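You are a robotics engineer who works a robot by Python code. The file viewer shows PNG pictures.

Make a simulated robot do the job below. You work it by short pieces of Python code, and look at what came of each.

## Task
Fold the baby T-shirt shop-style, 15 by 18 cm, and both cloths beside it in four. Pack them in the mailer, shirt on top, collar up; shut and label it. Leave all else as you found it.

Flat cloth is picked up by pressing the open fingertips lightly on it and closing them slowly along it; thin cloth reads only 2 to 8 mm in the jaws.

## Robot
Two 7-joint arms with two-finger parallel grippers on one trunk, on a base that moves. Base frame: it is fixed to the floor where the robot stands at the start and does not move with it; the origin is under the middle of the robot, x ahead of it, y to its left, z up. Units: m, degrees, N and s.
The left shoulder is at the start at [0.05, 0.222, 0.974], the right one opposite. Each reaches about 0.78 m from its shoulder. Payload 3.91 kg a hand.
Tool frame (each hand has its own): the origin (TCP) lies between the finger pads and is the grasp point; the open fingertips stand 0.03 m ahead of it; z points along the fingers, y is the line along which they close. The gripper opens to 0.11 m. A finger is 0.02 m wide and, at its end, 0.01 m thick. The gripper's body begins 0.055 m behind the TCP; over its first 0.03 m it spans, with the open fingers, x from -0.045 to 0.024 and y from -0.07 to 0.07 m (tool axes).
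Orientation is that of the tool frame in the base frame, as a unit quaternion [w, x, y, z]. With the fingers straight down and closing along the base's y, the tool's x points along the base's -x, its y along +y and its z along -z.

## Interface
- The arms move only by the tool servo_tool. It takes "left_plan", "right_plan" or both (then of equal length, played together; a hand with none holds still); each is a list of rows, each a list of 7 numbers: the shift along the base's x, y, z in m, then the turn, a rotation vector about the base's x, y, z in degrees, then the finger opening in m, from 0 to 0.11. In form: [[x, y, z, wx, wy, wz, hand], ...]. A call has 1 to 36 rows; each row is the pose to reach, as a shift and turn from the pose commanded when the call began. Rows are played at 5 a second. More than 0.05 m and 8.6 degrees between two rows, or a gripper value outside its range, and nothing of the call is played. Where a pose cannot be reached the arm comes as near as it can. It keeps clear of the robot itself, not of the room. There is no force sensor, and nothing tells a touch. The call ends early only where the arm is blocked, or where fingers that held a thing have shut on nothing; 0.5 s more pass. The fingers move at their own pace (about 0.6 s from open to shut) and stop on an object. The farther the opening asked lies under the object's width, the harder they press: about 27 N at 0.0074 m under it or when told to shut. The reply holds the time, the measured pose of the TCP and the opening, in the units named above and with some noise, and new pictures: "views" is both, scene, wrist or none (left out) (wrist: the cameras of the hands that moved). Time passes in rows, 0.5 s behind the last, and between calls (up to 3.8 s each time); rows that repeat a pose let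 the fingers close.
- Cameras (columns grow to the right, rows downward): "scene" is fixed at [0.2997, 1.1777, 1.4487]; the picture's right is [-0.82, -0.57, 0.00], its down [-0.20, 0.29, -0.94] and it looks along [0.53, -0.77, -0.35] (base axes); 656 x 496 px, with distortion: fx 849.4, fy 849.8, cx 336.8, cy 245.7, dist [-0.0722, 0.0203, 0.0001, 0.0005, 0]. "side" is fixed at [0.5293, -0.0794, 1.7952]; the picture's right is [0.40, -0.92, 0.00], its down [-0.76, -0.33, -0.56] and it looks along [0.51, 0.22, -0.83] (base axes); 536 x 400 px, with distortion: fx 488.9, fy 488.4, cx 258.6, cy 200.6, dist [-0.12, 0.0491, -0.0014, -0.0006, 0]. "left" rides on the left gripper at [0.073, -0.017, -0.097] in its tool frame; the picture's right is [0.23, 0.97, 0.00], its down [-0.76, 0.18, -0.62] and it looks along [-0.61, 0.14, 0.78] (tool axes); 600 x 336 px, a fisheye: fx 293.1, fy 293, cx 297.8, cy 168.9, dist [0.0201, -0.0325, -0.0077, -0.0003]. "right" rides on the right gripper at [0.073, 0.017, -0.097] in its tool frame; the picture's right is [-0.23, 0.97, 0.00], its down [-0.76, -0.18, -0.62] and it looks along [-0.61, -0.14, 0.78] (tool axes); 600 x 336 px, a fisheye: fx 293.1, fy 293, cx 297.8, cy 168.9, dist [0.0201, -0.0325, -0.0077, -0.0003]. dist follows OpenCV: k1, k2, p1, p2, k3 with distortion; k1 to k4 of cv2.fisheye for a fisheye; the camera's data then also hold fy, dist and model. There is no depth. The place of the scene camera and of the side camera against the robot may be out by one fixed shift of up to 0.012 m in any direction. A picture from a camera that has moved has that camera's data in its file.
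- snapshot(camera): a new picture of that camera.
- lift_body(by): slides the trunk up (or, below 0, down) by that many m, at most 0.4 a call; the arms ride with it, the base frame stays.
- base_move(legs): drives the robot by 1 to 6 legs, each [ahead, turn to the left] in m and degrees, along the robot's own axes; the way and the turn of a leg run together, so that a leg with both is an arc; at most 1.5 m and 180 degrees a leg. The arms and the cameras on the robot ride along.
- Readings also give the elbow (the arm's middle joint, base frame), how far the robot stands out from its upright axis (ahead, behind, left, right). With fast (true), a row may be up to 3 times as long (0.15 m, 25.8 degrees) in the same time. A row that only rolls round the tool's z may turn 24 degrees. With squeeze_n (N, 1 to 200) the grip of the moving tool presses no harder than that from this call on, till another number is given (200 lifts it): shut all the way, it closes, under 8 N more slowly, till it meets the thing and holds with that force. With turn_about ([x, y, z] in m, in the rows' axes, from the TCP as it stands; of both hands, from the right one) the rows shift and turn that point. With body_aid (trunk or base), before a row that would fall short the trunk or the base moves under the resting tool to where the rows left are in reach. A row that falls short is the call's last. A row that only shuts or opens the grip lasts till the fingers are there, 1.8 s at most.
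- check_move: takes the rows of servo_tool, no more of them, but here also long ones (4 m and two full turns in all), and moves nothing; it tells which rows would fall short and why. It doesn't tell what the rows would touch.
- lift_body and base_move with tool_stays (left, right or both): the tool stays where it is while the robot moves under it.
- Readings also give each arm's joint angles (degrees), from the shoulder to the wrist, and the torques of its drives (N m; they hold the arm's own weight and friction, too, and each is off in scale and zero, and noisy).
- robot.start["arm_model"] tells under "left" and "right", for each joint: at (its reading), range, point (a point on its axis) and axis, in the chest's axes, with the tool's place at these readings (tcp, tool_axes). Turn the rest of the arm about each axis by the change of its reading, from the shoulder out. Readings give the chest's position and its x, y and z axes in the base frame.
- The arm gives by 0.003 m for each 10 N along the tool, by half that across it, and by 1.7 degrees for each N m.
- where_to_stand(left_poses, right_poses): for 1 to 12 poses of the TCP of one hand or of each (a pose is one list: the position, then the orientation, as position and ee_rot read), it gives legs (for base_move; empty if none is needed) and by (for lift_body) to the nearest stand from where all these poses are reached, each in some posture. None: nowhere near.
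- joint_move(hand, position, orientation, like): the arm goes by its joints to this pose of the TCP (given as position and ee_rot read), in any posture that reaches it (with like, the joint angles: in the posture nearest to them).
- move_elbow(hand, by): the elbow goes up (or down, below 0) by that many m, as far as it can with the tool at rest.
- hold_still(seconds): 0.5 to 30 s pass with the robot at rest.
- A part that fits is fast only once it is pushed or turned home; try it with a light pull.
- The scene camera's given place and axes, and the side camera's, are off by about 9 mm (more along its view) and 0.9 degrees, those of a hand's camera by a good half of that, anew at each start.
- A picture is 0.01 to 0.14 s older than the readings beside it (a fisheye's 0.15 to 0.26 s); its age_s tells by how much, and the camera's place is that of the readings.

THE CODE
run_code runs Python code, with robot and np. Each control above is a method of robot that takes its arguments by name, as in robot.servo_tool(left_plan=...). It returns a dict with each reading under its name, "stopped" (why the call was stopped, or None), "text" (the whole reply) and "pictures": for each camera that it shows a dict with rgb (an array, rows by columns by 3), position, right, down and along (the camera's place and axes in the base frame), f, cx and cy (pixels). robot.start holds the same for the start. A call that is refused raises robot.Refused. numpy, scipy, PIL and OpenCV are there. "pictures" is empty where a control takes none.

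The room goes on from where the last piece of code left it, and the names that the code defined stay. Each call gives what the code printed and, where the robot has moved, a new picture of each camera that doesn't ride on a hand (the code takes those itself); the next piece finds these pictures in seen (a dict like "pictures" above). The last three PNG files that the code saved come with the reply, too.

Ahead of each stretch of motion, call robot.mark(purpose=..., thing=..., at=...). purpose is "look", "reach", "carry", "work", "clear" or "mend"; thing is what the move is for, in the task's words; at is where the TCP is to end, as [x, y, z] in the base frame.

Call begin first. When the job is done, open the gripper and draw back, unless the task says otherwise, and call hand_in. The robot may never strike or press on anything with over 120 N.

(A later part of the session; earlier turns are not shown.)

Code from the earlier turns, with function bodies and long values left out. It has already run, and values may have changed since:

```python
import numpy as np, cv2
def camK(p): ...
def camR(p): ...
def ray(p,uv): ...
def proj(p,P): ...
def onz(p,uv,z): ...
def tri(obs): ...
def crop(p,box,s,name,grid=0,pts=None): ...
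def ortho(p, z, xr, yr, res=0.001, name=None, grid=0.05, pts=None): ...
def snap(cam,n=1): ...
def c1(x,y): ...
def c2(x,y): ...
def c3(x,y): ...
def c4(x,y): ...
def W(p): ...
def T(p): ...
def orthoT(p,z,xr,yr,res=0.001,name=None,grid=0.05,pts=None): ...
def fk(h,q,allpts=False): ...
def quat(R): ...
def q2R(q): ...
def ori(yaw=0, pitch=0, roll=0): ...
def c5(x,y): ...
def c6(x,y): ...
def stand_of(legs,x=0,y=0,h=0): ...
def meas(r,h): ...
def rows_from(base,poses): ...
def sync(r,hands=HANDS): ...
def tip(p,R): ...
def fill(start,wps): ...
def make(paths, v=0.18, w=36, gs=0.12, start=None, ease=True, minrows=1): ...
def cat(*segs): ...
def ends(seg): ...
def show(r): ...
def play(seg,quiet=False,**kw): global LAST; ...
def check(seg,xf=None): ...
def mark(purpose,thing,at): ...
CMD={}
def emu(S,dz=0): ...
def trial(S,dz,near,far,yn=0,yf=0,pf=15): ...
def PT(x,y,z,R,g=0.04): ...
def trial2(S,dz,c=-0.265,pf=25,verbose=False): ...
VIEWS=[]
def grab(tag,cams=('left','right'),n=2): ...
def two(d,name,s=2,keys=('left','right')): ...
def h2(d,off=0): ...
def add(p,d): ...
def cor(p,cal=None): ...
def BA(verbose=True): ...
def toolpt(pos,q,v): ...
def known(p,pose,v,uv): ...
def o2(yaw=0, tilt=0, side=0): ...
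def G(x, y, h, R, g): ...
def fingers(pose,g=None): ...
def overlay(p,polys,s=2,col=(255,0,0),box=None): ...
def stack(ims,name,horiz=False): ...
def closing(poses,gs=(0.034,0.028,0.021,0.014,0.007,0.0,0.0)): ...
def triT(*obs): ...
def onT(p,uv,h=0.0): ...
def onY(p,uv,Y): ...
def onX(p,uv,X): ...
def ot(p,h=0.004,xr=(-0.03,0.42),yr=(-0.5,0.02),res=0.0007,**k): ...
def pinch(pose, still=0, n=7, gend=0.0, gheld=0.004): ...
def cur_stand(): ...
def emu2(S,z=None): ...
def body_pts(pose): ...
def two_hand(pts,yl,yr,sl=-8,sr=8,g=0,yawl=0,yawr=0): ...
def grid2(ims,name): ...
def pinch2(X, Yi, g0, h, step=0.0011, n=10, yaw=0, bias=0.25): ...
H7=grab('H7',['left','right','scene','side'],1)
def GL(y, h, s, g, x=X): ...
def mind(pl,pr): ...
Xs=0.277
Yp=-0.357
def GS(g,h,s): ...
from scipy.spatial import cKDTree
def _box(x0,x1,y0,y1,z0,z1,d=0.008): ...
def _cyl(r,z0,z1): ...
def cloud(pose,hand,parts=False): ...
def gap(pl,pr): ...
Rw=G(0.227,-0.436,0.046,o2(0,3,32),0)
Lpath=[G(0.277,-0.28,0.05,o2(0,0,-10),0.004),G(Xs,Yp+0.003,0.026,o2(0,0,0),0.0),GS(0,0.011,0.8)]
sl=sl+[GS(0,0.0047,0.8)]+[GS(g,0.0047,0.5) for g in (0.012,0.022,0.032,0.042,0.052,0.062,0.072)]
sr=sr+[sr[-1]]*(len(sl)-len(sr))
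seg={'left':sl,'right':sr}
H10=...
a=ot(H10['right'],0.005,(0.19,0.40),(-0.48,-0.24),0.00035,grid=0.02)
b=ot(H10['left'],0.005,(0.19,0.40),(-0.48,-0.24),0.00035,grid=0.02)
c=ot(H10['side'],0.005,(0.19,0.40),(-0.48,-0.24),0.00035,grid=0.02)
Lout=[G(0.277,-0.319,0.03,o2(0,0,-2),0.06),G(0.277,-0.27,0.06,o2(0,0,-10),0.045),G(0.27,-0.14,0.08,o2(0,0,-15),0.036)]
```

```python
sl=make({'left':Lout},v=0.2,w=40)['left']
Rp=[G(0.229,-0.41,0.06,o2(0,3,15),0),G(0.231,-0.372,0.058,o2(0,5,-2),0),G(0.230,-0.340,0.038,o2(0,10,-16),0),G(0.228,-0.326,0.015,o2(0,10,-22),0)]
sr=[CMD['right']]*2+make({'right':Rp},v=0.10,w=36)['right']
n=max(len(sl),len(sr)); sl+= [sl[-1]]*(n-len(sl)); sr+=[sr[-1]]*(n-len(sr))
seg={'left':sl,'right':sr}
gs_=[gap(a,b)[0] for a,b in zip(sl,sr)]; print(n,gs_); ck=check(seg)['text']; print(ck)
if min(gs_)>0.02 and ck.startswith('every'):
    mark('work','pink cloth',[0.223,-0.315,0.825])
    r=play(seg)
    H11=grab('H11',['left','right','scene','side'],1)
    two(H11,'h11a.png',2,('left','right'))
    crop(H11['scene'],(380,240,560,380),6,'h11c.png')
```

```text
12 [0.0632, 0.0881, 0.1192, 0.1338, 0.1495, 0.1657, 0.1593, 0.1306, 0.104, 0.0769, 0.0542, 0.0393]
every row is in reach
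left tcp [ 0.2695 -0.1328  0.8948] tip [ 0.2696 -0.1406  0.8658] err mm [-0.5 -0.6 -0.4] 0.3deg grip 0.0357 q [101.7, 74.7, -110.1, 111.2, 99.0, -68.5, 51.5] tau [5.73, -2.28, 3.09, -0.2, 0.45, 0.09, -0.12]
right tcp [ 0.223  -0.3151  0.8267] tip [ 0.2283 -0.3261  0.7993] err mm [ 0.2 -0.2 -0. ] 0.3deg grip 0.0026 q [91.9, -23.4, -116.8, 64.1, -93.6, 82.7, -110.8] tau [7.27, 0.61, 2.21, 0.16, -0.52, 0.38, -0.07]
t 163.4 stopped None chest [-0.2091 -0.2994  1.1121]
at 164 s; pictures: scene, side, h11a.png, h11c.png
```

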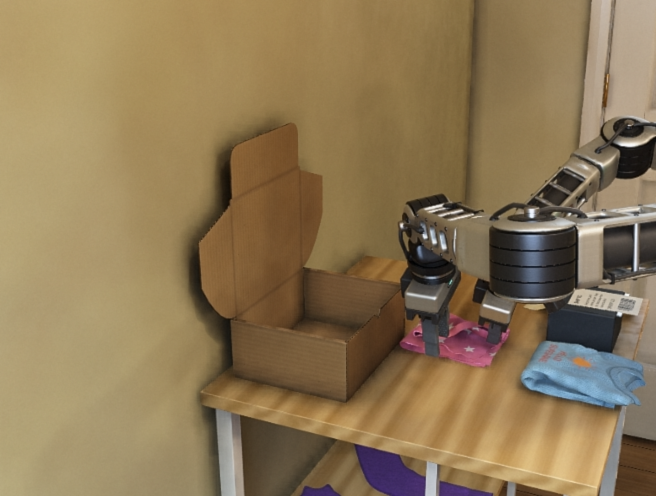

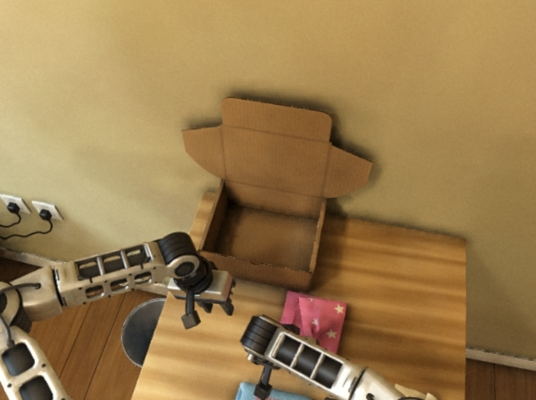

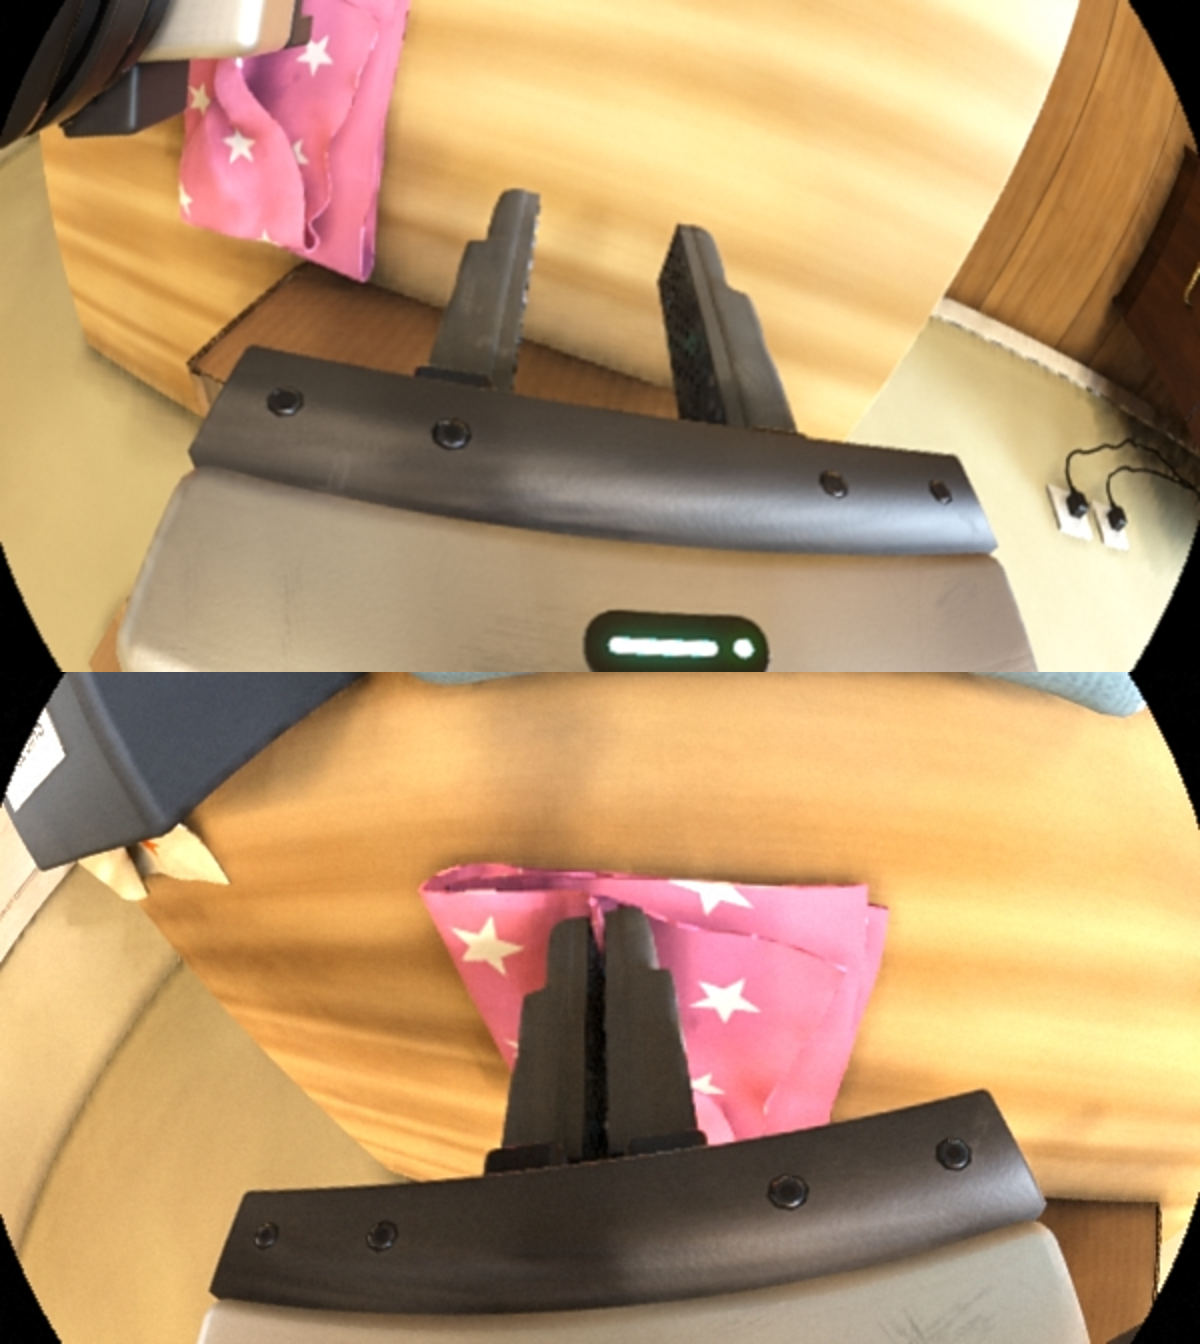

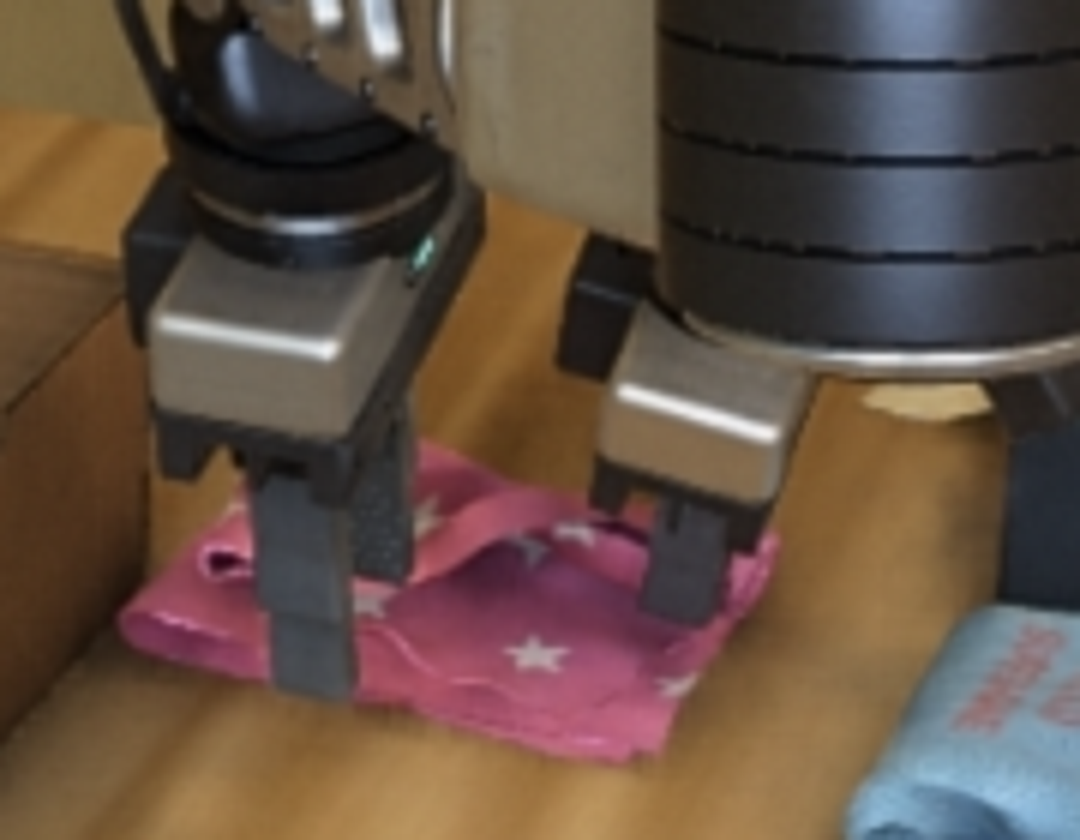

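```python
mark('clear','pink cloth',[0.232,-0.35,0.845])
def GI(y,h,s,t,g,x=0.228):
    R=o2(0,t,s); return G(x,y-g/2*R[1,1],h,R,g)
Rp=[GI(-0.324,0.014,-22,10,0.014),GI(-0.318,0.014,-21,9,0.028),GI(-0.314,0.022,-16,7,0.032),GI(-0.322,0.034,-9,4,0.028,0.230),GI(-0.338,0.038,-3,1,0.02,0.232)]
seg={'right':Rp}
print([gap(CMD['left'],b)[0] for b in Rp],check(seg)['text'])
r=play(seg)
H12=grab('H12',['left','right','scene','side'],1)
two(H12,'h12a.png',2,('left','right'))
a=ot(H12['right'],0.01,(0.19,0.40),(-0.44,-0.22),0.00035,grid=0.02)
b=ot(H12['left'],0.01,(0.19,0.40),(-0.44,-0.22),0.00035,grid=0.02)
grid2([a,b],'h12b.png')
crop(H12['scene'],(380,240,560,380),6,'h12c.png')
```

```text
[0.0441, 0.05, 0.0628, 0.0898, 0.1164] every row is in reach
left tcp [ 0.2694 -0.1326  0.8949] tip [ 0.2695 -0.1404  0.8659] err mm [-0.6 -0.4 -0.3] 0.2deg grip 0.0357 q [101.3, 74.7, -109.8, 111.2, 98.9, -68.5, 51.4] tau [6.07, -1.79, 3.54, -0.33, 0.3, 0.1, -0.08]
right tcp [ 0.2307 -0.3464  0.8484] tip [ 0.2313 -0.3479  0.8184] err mm [-0.8 -0.   0.2] 0.3deg grip 0.0196 q [88.9, -6.3, -103.7, 70.9, -89.0, 78.5, -120.4] tau [8.03, 1.07, 3.4, 0.58, -0.18, 0.21, -0.02]
t 165.3 stopped None chest [-0.2092 -0.2992  1.1133]
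at 165 s; pictures: scene, side, h12a.png, h12b.png, h12c.png
```

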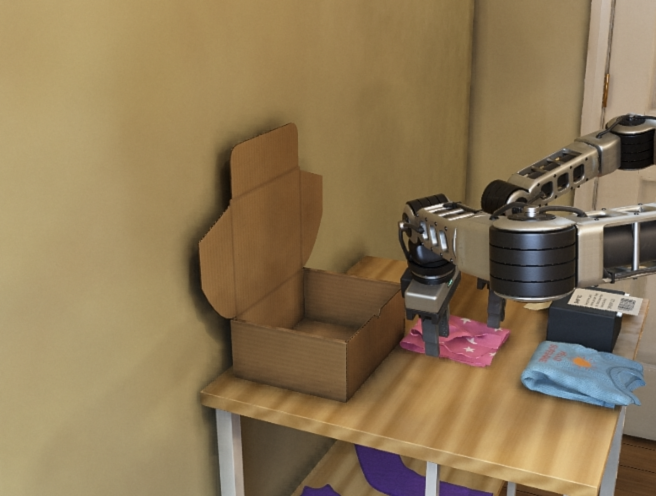

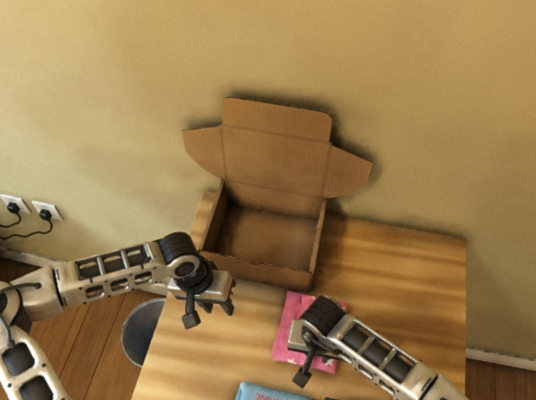

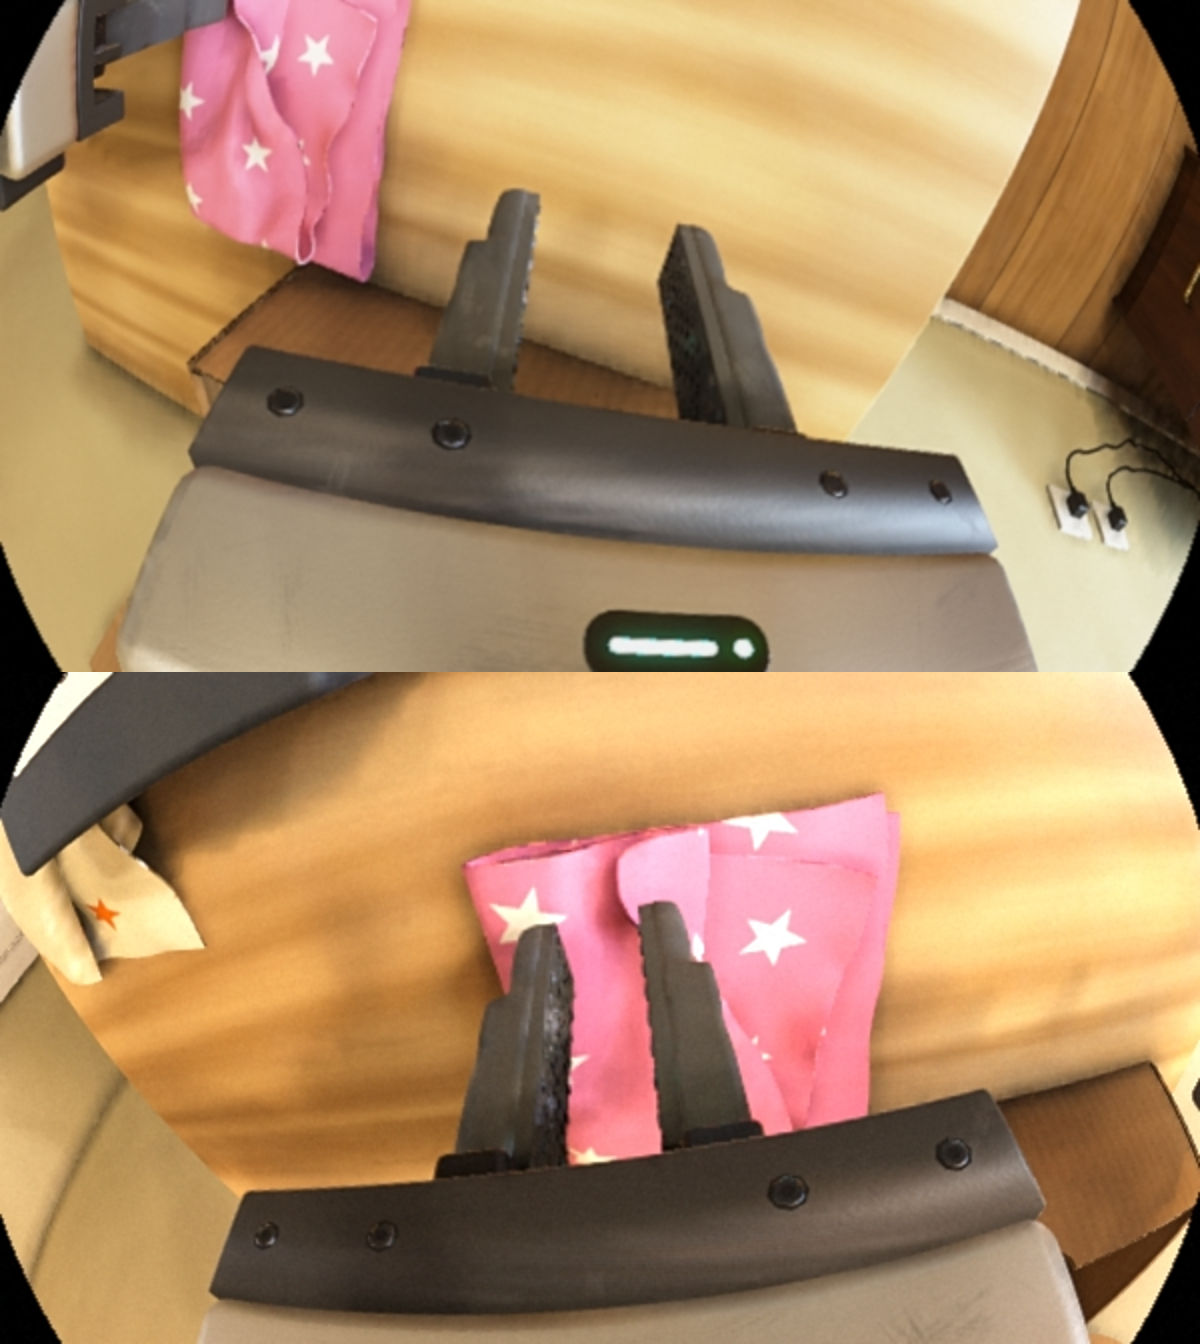

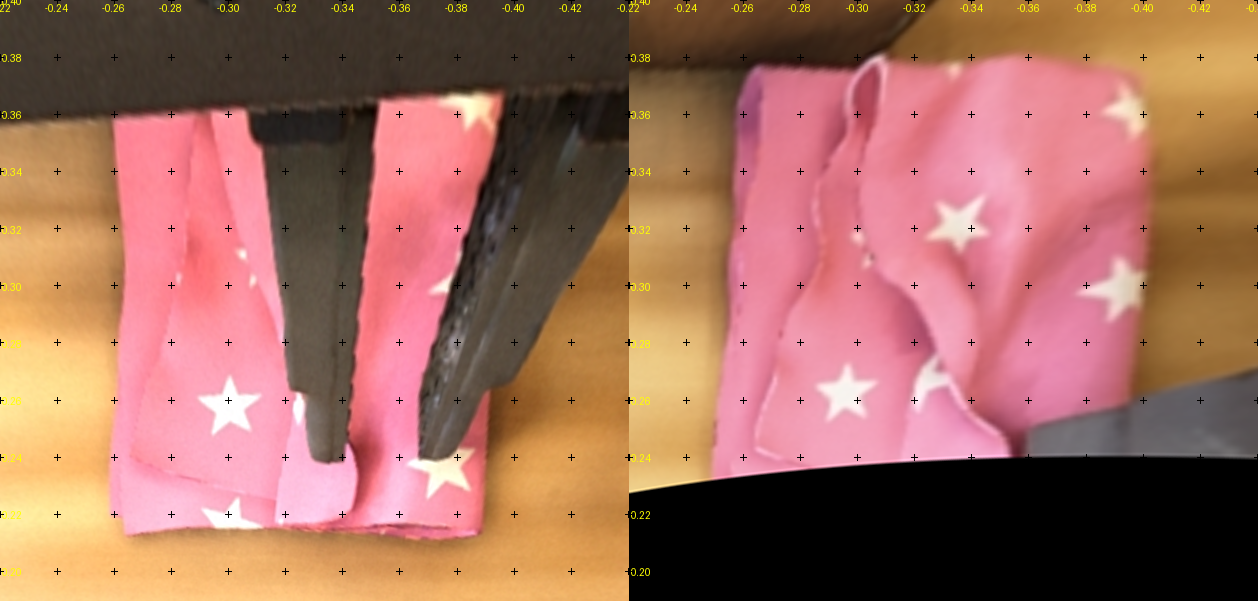

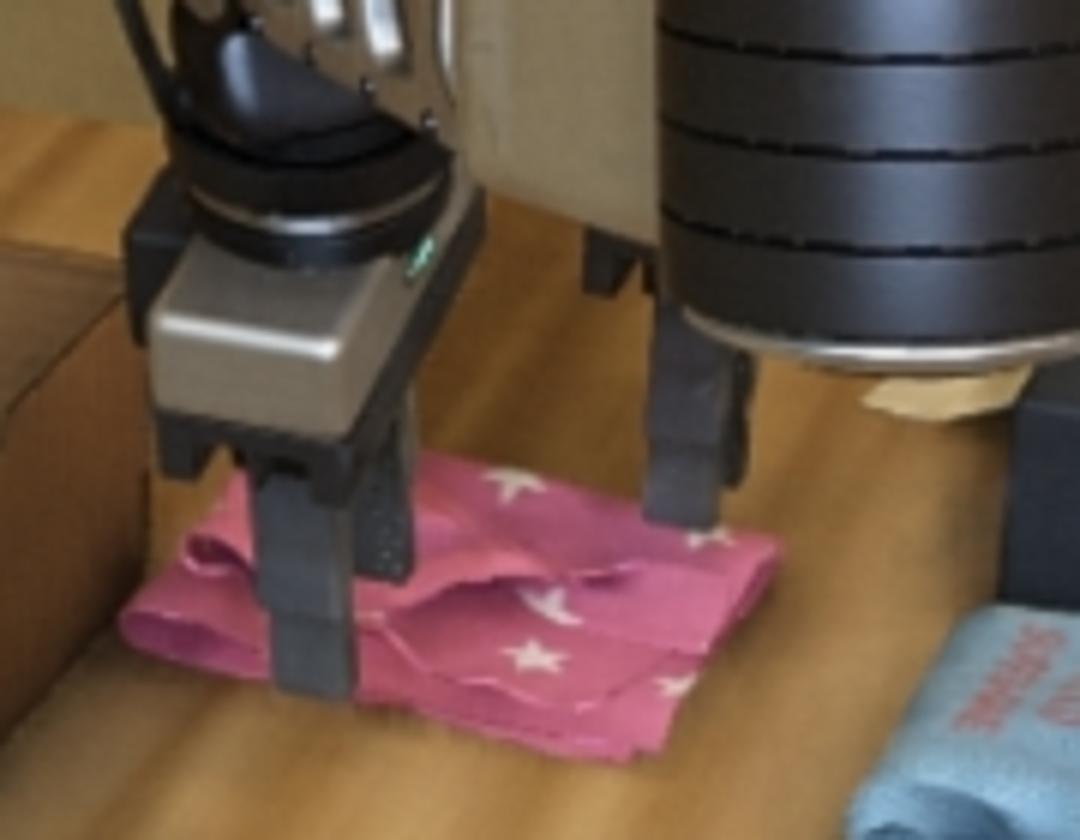

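```python
mark('work','pink cloth',[0.238,-0.325,0.814])
Xs=0.238; Yp=-0.362
Rp=[GS(0.004,0.028,0),GS(0,0.014,0.6),GS(0,0.005,0.8)]+[GS(g,0.005,0.5) for g in (0.012,0.022,0.032,0.042,0.052,0.062,0.072,0.08)]
Rp+=[G(Xs,Yp+0.04,0.014,o2(0,0,0),0.08),G(Xs+0.002,Yp+0.036,0.04,o2(0,0,0),0.07)]
seg={'right':Rp}
print([gap(CMD['left'],b)[0] for b in Rp],check(seg)['text'])
r=play(seg)
H13=grab('H13',['left','right','scene','side'],1)
two(H13,'h13a.png',2,('left','right'))
a=ot(H13['right'],0.01,(0.19,0.40),(-0.44,-0.22),0.00035,grid=0.02)
b=ot(H13['left'],0.01,(0.19,0.40),(-0.44,-0.22),0.00035,grid=0.02)
grid2([a,b],'h13b.png')
crop(H13['scene'],(380,240,560,380),6,'h13c.png')
```

```text
[0.1354, 0.1385, 0.1389, 0.1323, 0.1274, 0.1224, 0.1174, 0.1124, 0.1074, 0.1024, 0.0983, 0.0962, 0.1008] every row is in reach
left tcp [ 0.2695 -0.1328  0.895 ] tip [ 0.2696 -0.1406  0.866 ] err mm [-0.5 -0.6 -0.2] 0.3deg grip 0.0357 q [101.3, 74.7, -109.8, 111.2, 98.9, -68.5, 51.5] tau [5.62, -1.85, 3.29, -0.38, 0.36, 0.1, -0.08]
right tcp [ 0.2399 -0.3259  0.8492] tip [ 0.2397 -0.3258  0.8192] err mm [-0.1  0.1  0.2] 0.4deg grip 0.0704 q [87.2, -9.7, -101.7, 64.4, -87.2, 78.6, -124.0] tau [7.65, 0.26, 2.73, 0.28, -0.22, 0.09, -0.04]
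t 168.4 stopped None chest [-0.2091 -0.2994  1.1133]
at 169 s; pictures: scene, side, h13a.png, h13b.png, h13c.png
```

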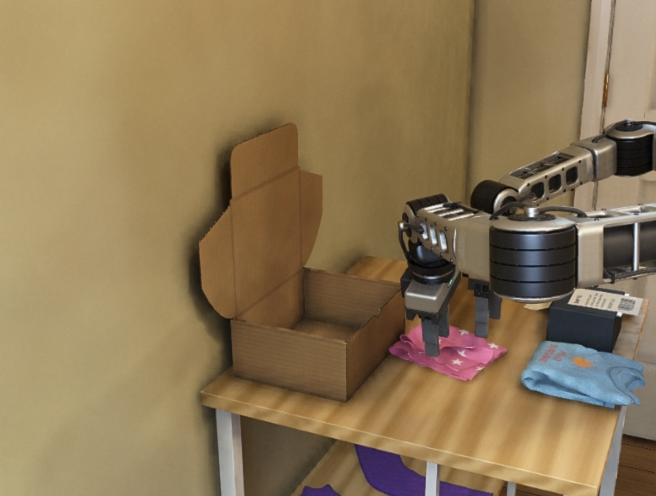

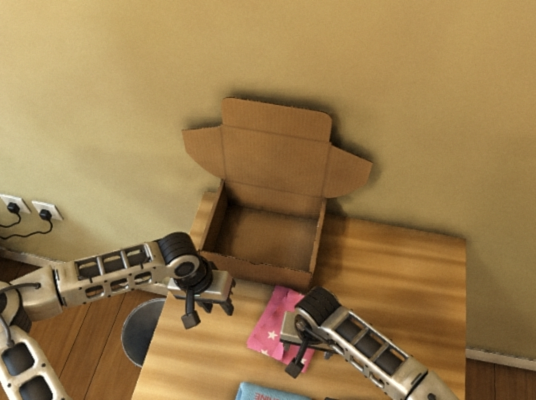

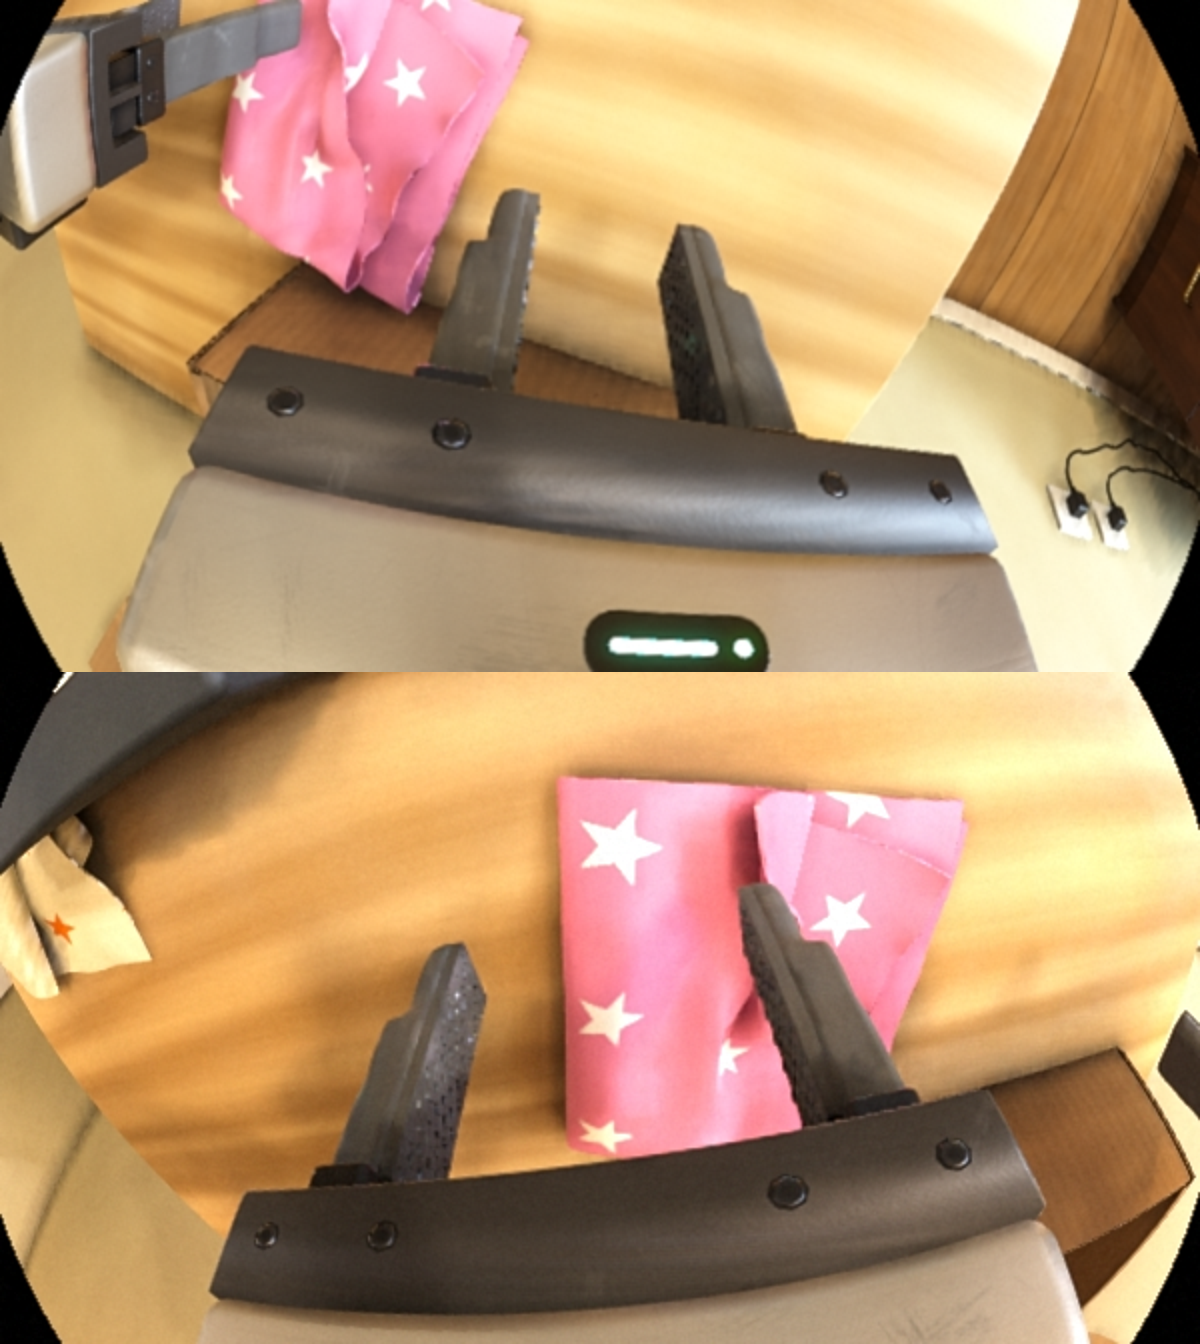

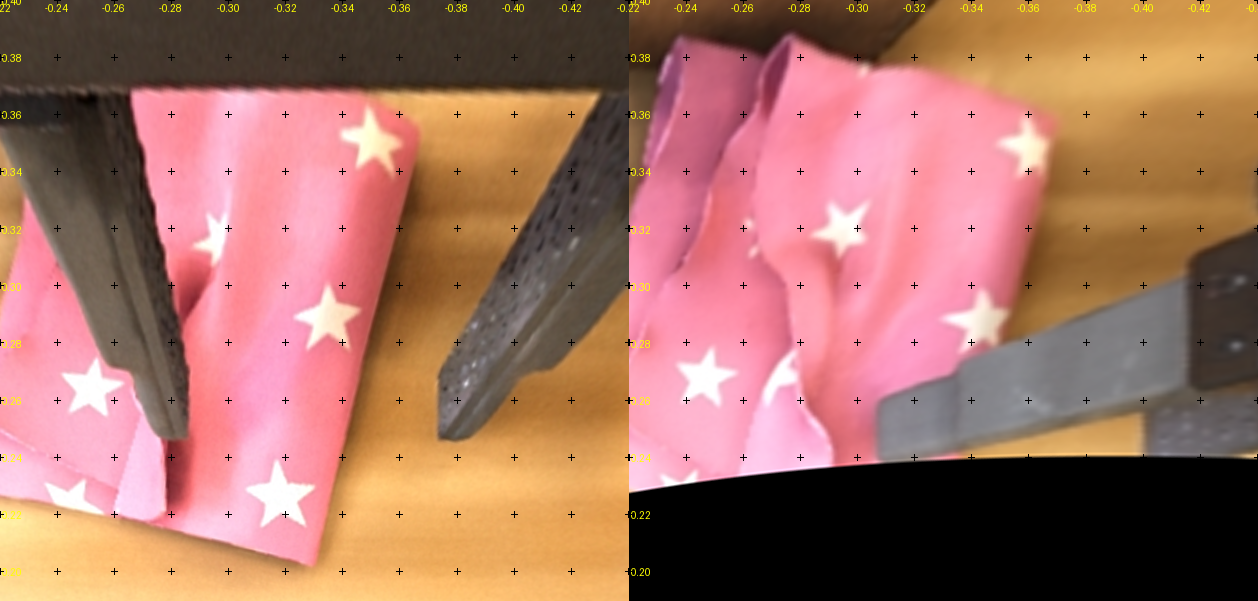

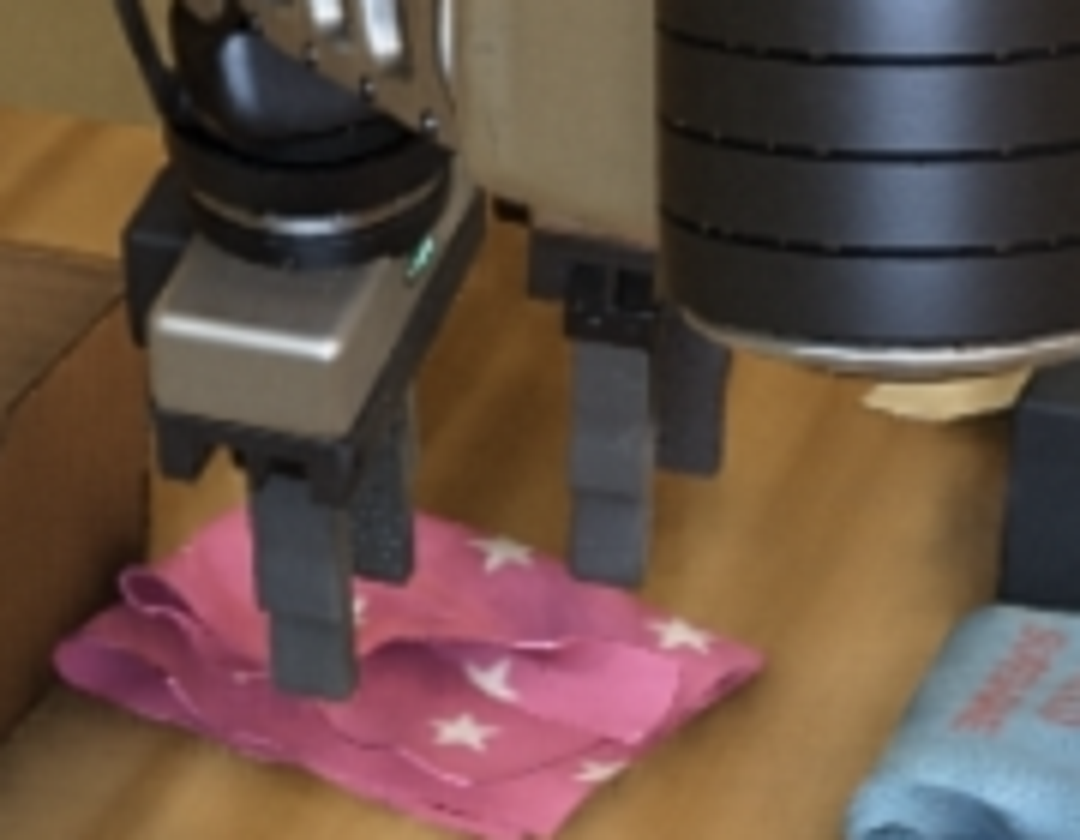

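```python
crop(H13['right'],(340,40,500,140),7,'k1.png',grid=10)
crop(H13['left'],(140,0,280,100),7,'k2.png',grid=10)
crop(H13['scene'],(440,320,520,390),12,'k3.png',grid=10)
```

```text
at 169 s; pictures: k1.png, k2.png, k3.png
```

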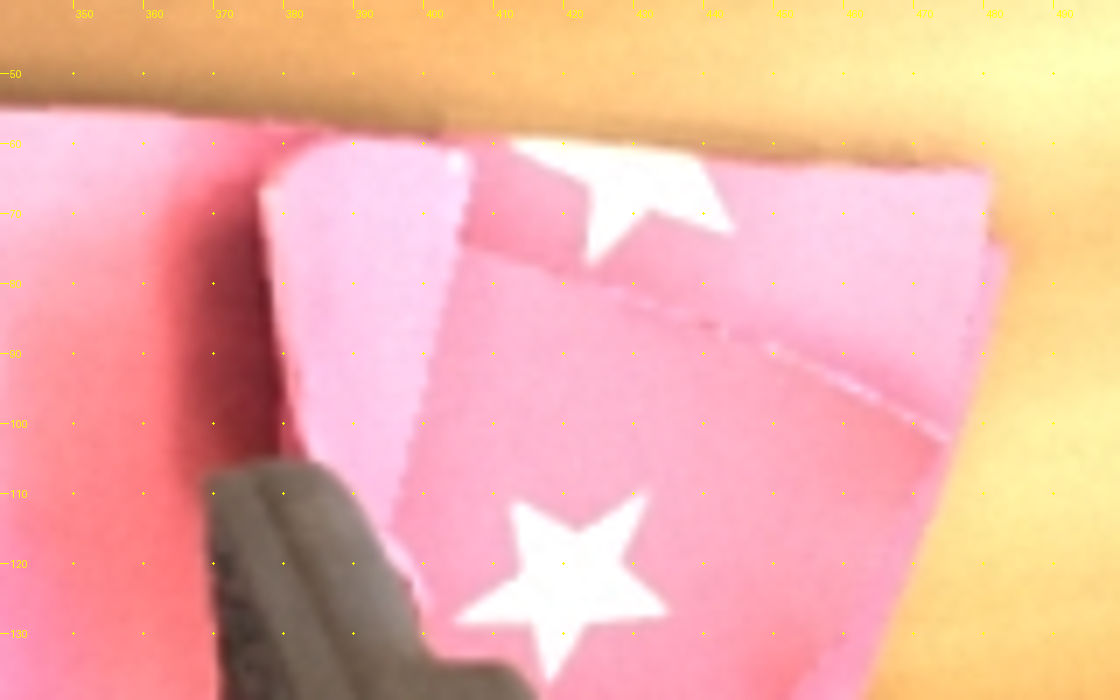

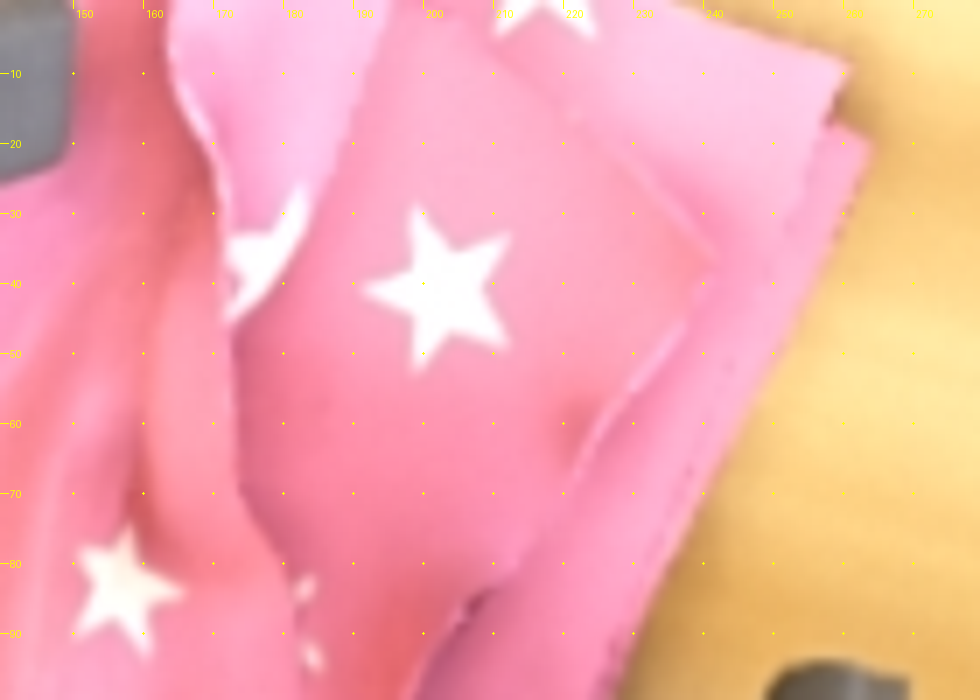

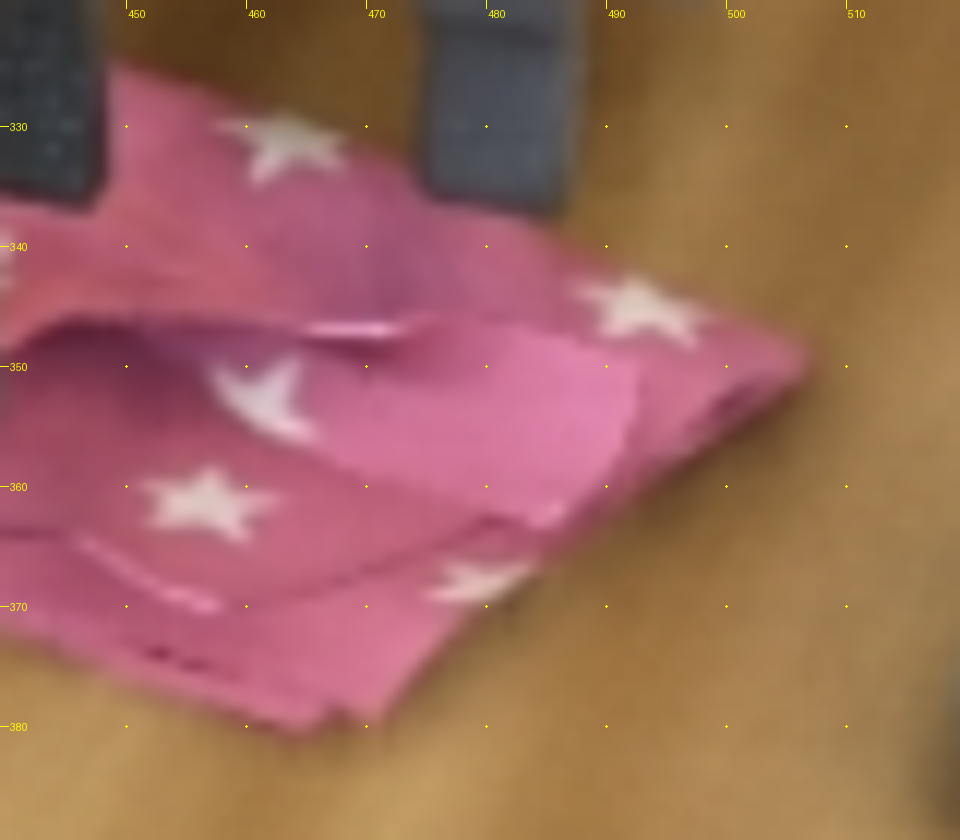

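```python
print(triT((H13['right'],(377,67)),(H13['scene'],(492.5,350))))
print(triT((H13['right'],(406,61)),(H13['scene'],(485.5,363))))
print(triT((H13['right'],(481,64)),(H13['scene'],(470.5,379)),(H13['left'],(260,9))))
print(triT((H13['right'],(421,123)),(H13['scene'],(457,361.5)),(H13['left'],(202,41))))
print(triT((H13['right'],(380,93)),(H13['left'],(163.5,8))))
print(triT((H13['scene'],(461,353)),(H13['left'],(177,37))))
```

```text
(array([ 0.2183, -0.2796,  0.7985]), array([0.4, 0.4]))
(array([ 0.2233, -0.2584,  0.7836]), array([0.6, 0.6]))
(array([ 0.2325, -0.2035,  0.7804]), array([1. , 0.5, 0.9]))
(array([ 0.2694, -0.2497,  0.7821]), array([0.8, 0.7, 1.3]))
(array([ 0.2379, -0.2804,  0.7992]), array([4.3, 4.3]))
(array([ 0.2708, -0.2767,  0.7838]), array([0., 0.]))
at 169 s; pictures: none, as the robot has not moved
```

```python
mark('mend','pink cloth',[0.238,-0.235,0.82])
yw=-14; u=o2(yw)[:2,1]; c0=np.array([0.233,-0.2595])
def GF(d,h,g,s=0,side=1):   # d: place of the +y (side=1) or -y (side=-1) finger's face along u
    c=c0+u*(d-side*g/2); return G(c[0],c[1],h,o2(yw,0,s),g)
Rp=make({'right':[GF(0,0.032,0.036),GF(0,0.0105,0.034)]},v=0.12,w=40,gs=0.1)['right']
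Rp+=[GF(0,0.0105,g) for g in (0.025,0.016,0.007,0,0)]
Rp+=[GF(0.006,0.012,0,-2),GF(0.016,0.012,0,-6),GF(0.026,0.0105,0,-8)]
seg={'right':Rp}
print([gap(CMD['left'],b)[0] for b in Rp],check(seg)['text'])
Lw=G(0.26,-0.05,0.10,o2(0,0,-12),0.036)
sl=make({'left':[Lw]},v=0.1)['left']; sl+=[sl[-1]]*(len(Rp)-len(sl)); seg={'left':sl,'right':Rp}
gs_=[gap(a,b)[0] for a,b in zip(sl,Rp)]; ck=check(seg)['text']; print(gs_,ck)
```

```text
[0.0875, 0.0667, 0.0568, 0.0556, 0.0543, 0.0501, 0.0458, 0.0415, 0.0382, 0.0382, 0.0265, 0.0046, 0.001] right hand would fall short: row 12, 13 (row 12: joint 2 at its end (1 is at the shoulder); short by 0.015 m and 5.0 degrees; no clear posture reaches the last pose from here; it does with the tool turned by [10.0, -11.0, 1.0] degrees about the base axes; with body_aid the robot looks for a place from which the rows are in reach)
[0.096, 0.0921, 0.0978, 0.1112, 0.1266, 0.1306, 0.1262, 0.1218, 0.1184, 0.1184, 0.1062, 0.0831, 0.0665] right hand would fall short: row 12, 13 (row 12: joint 2 at its end (1 is at the shoulder); short by 0.015 m and 5.0 degrees; no clear posture reaches the last pose from here; it does with the tool turned by [10.0, -11.0, 1.0] degrees about the base axes; with body_aid the robot looks for a place from which the rows are in reach)
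at 169 s; pictures: scene, side
```

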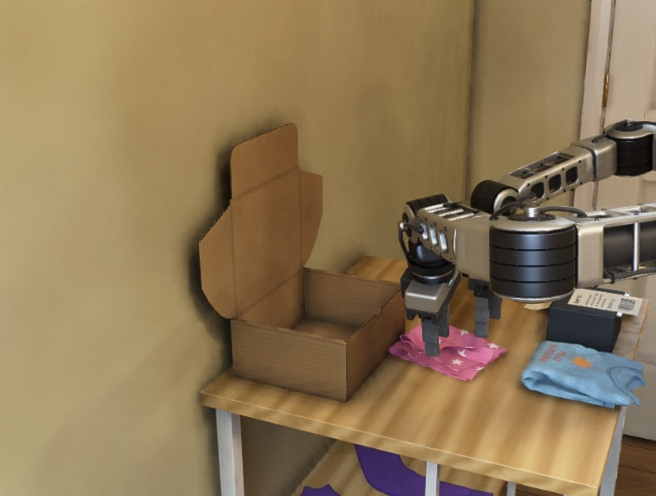

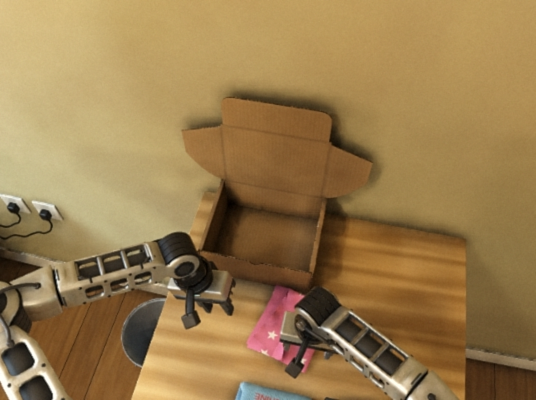

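```python
a=ot(H7['right'],0.008,(-0.02,0.26),(-0.70,-0.45),0.0004,grid=0.02)
b=ot(H10['right'],0.008,(-0.02,0.26),(-0.70,-0.45),0.0004,grid=0.02)
grid2([a,b],'c1.png')
crop(H7['right'],(210,0,470,180),5,'c2.png',grid=10)
print([(p['tag'],p['cam']) for p in VIEWS if p['cam'] in('left','right')])
```

```text
[('start', 'left'), ('start', 'right'), ('lifted', 'left'), ('lifted', 'right'), ('arrive', 'left'), ('arrive', 'right'), ('turned', 'left'), ('turned', 'right'), ('pre1', 'left'), ('pre1', 'right'), ('pinch1', 'left'), ('pinch1', 'right'), ('hang1', 'left'), ('hang1', 'right'), ('lay1', 'left'), ('lay1', 'right'), ('lay2', 'left'), ('lay2', 'right'), ('fold1', 'left'), ('fold1', 'right'), ('pre2', 'left'), ('pre2', 'right'), ('pinch2', 'left'), ('pinch2', 'right'), ('arc2', 'left'), ('arc2', 'right'), ('fold2', 'left'), ('fold2', 'right'), ('rel2', 'left'), ('rel2', 'right'), ('pre3', 'left'), ('pre3', 'right'), ('pinch3', 'left'), ('pinch3', 'right'), ('arc3', 'left'), ('arc3', 'right'), ('fold3', 'left'), ('fold3', 'right'), ('rel3', 'left'), ('rel3', 'right'), ('collar', 'left'), ('collar', 'right'), ('pinkturn', 'left'), ('pinkturn', 'right'), ('prepink', 'left'), ('prepink', 'right'), ('pinchpink', 'left'), ('pinchpink', 'right'), ('repink', 'left'), ('repink', 'right'), ('pinchpink2', 'left'), ('pinchpink2', 'right'), ('repink2', 'left'), ('repink2', 'right'), ('pinchpink3', 'left'), ('preB', 'left'), ('preB', 'right'), ('preB2', 'left'), ('preB2', 'right'), ('pinchB', 'left'), ('pinchB', 'right'), ('hangpink', 'left'), ('hangpink', 'right'), ('hangpink2', 'left'), ('hangpink2', 'right'), ('laypink', 'left'), ('laypink', 'right'), ('foldpink', 'left'), ('foldpink', 'right'), ('relpink', 'left'), ('relpink', 'right'), ('pinchpink4', 'left'), ('pinchpink4', 'right'),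 ('pinchpink4b', 'right'), ('pinchpink4b', 'left'), ('reopen', 'left'), ('reopen', 'right'), ('H1', 'left'), ('H1', 'right'), ('H2', 'left'), ('H2', 'right'), ('H3', 'left'), ('H3', 'right'), ('H5', 'left'), ('H5', 'right'), ('H6', 'left'), ('H6', 'right'), ('H7', 'left'), ('H7', 'right'), ('H8', 'left'), ('H8', 'right'), ('H9', 'left'), ('H9', 'right'), ('H10', 'left'), ('H10', 'right'), ('H11', 'left'), ('H11', 'right'), ('H12', 'left'), ('H12', 'right'), ('H13', 'left'), ('H13', 'right')]
at 169 s; pictures: c1.png, c2.png
```

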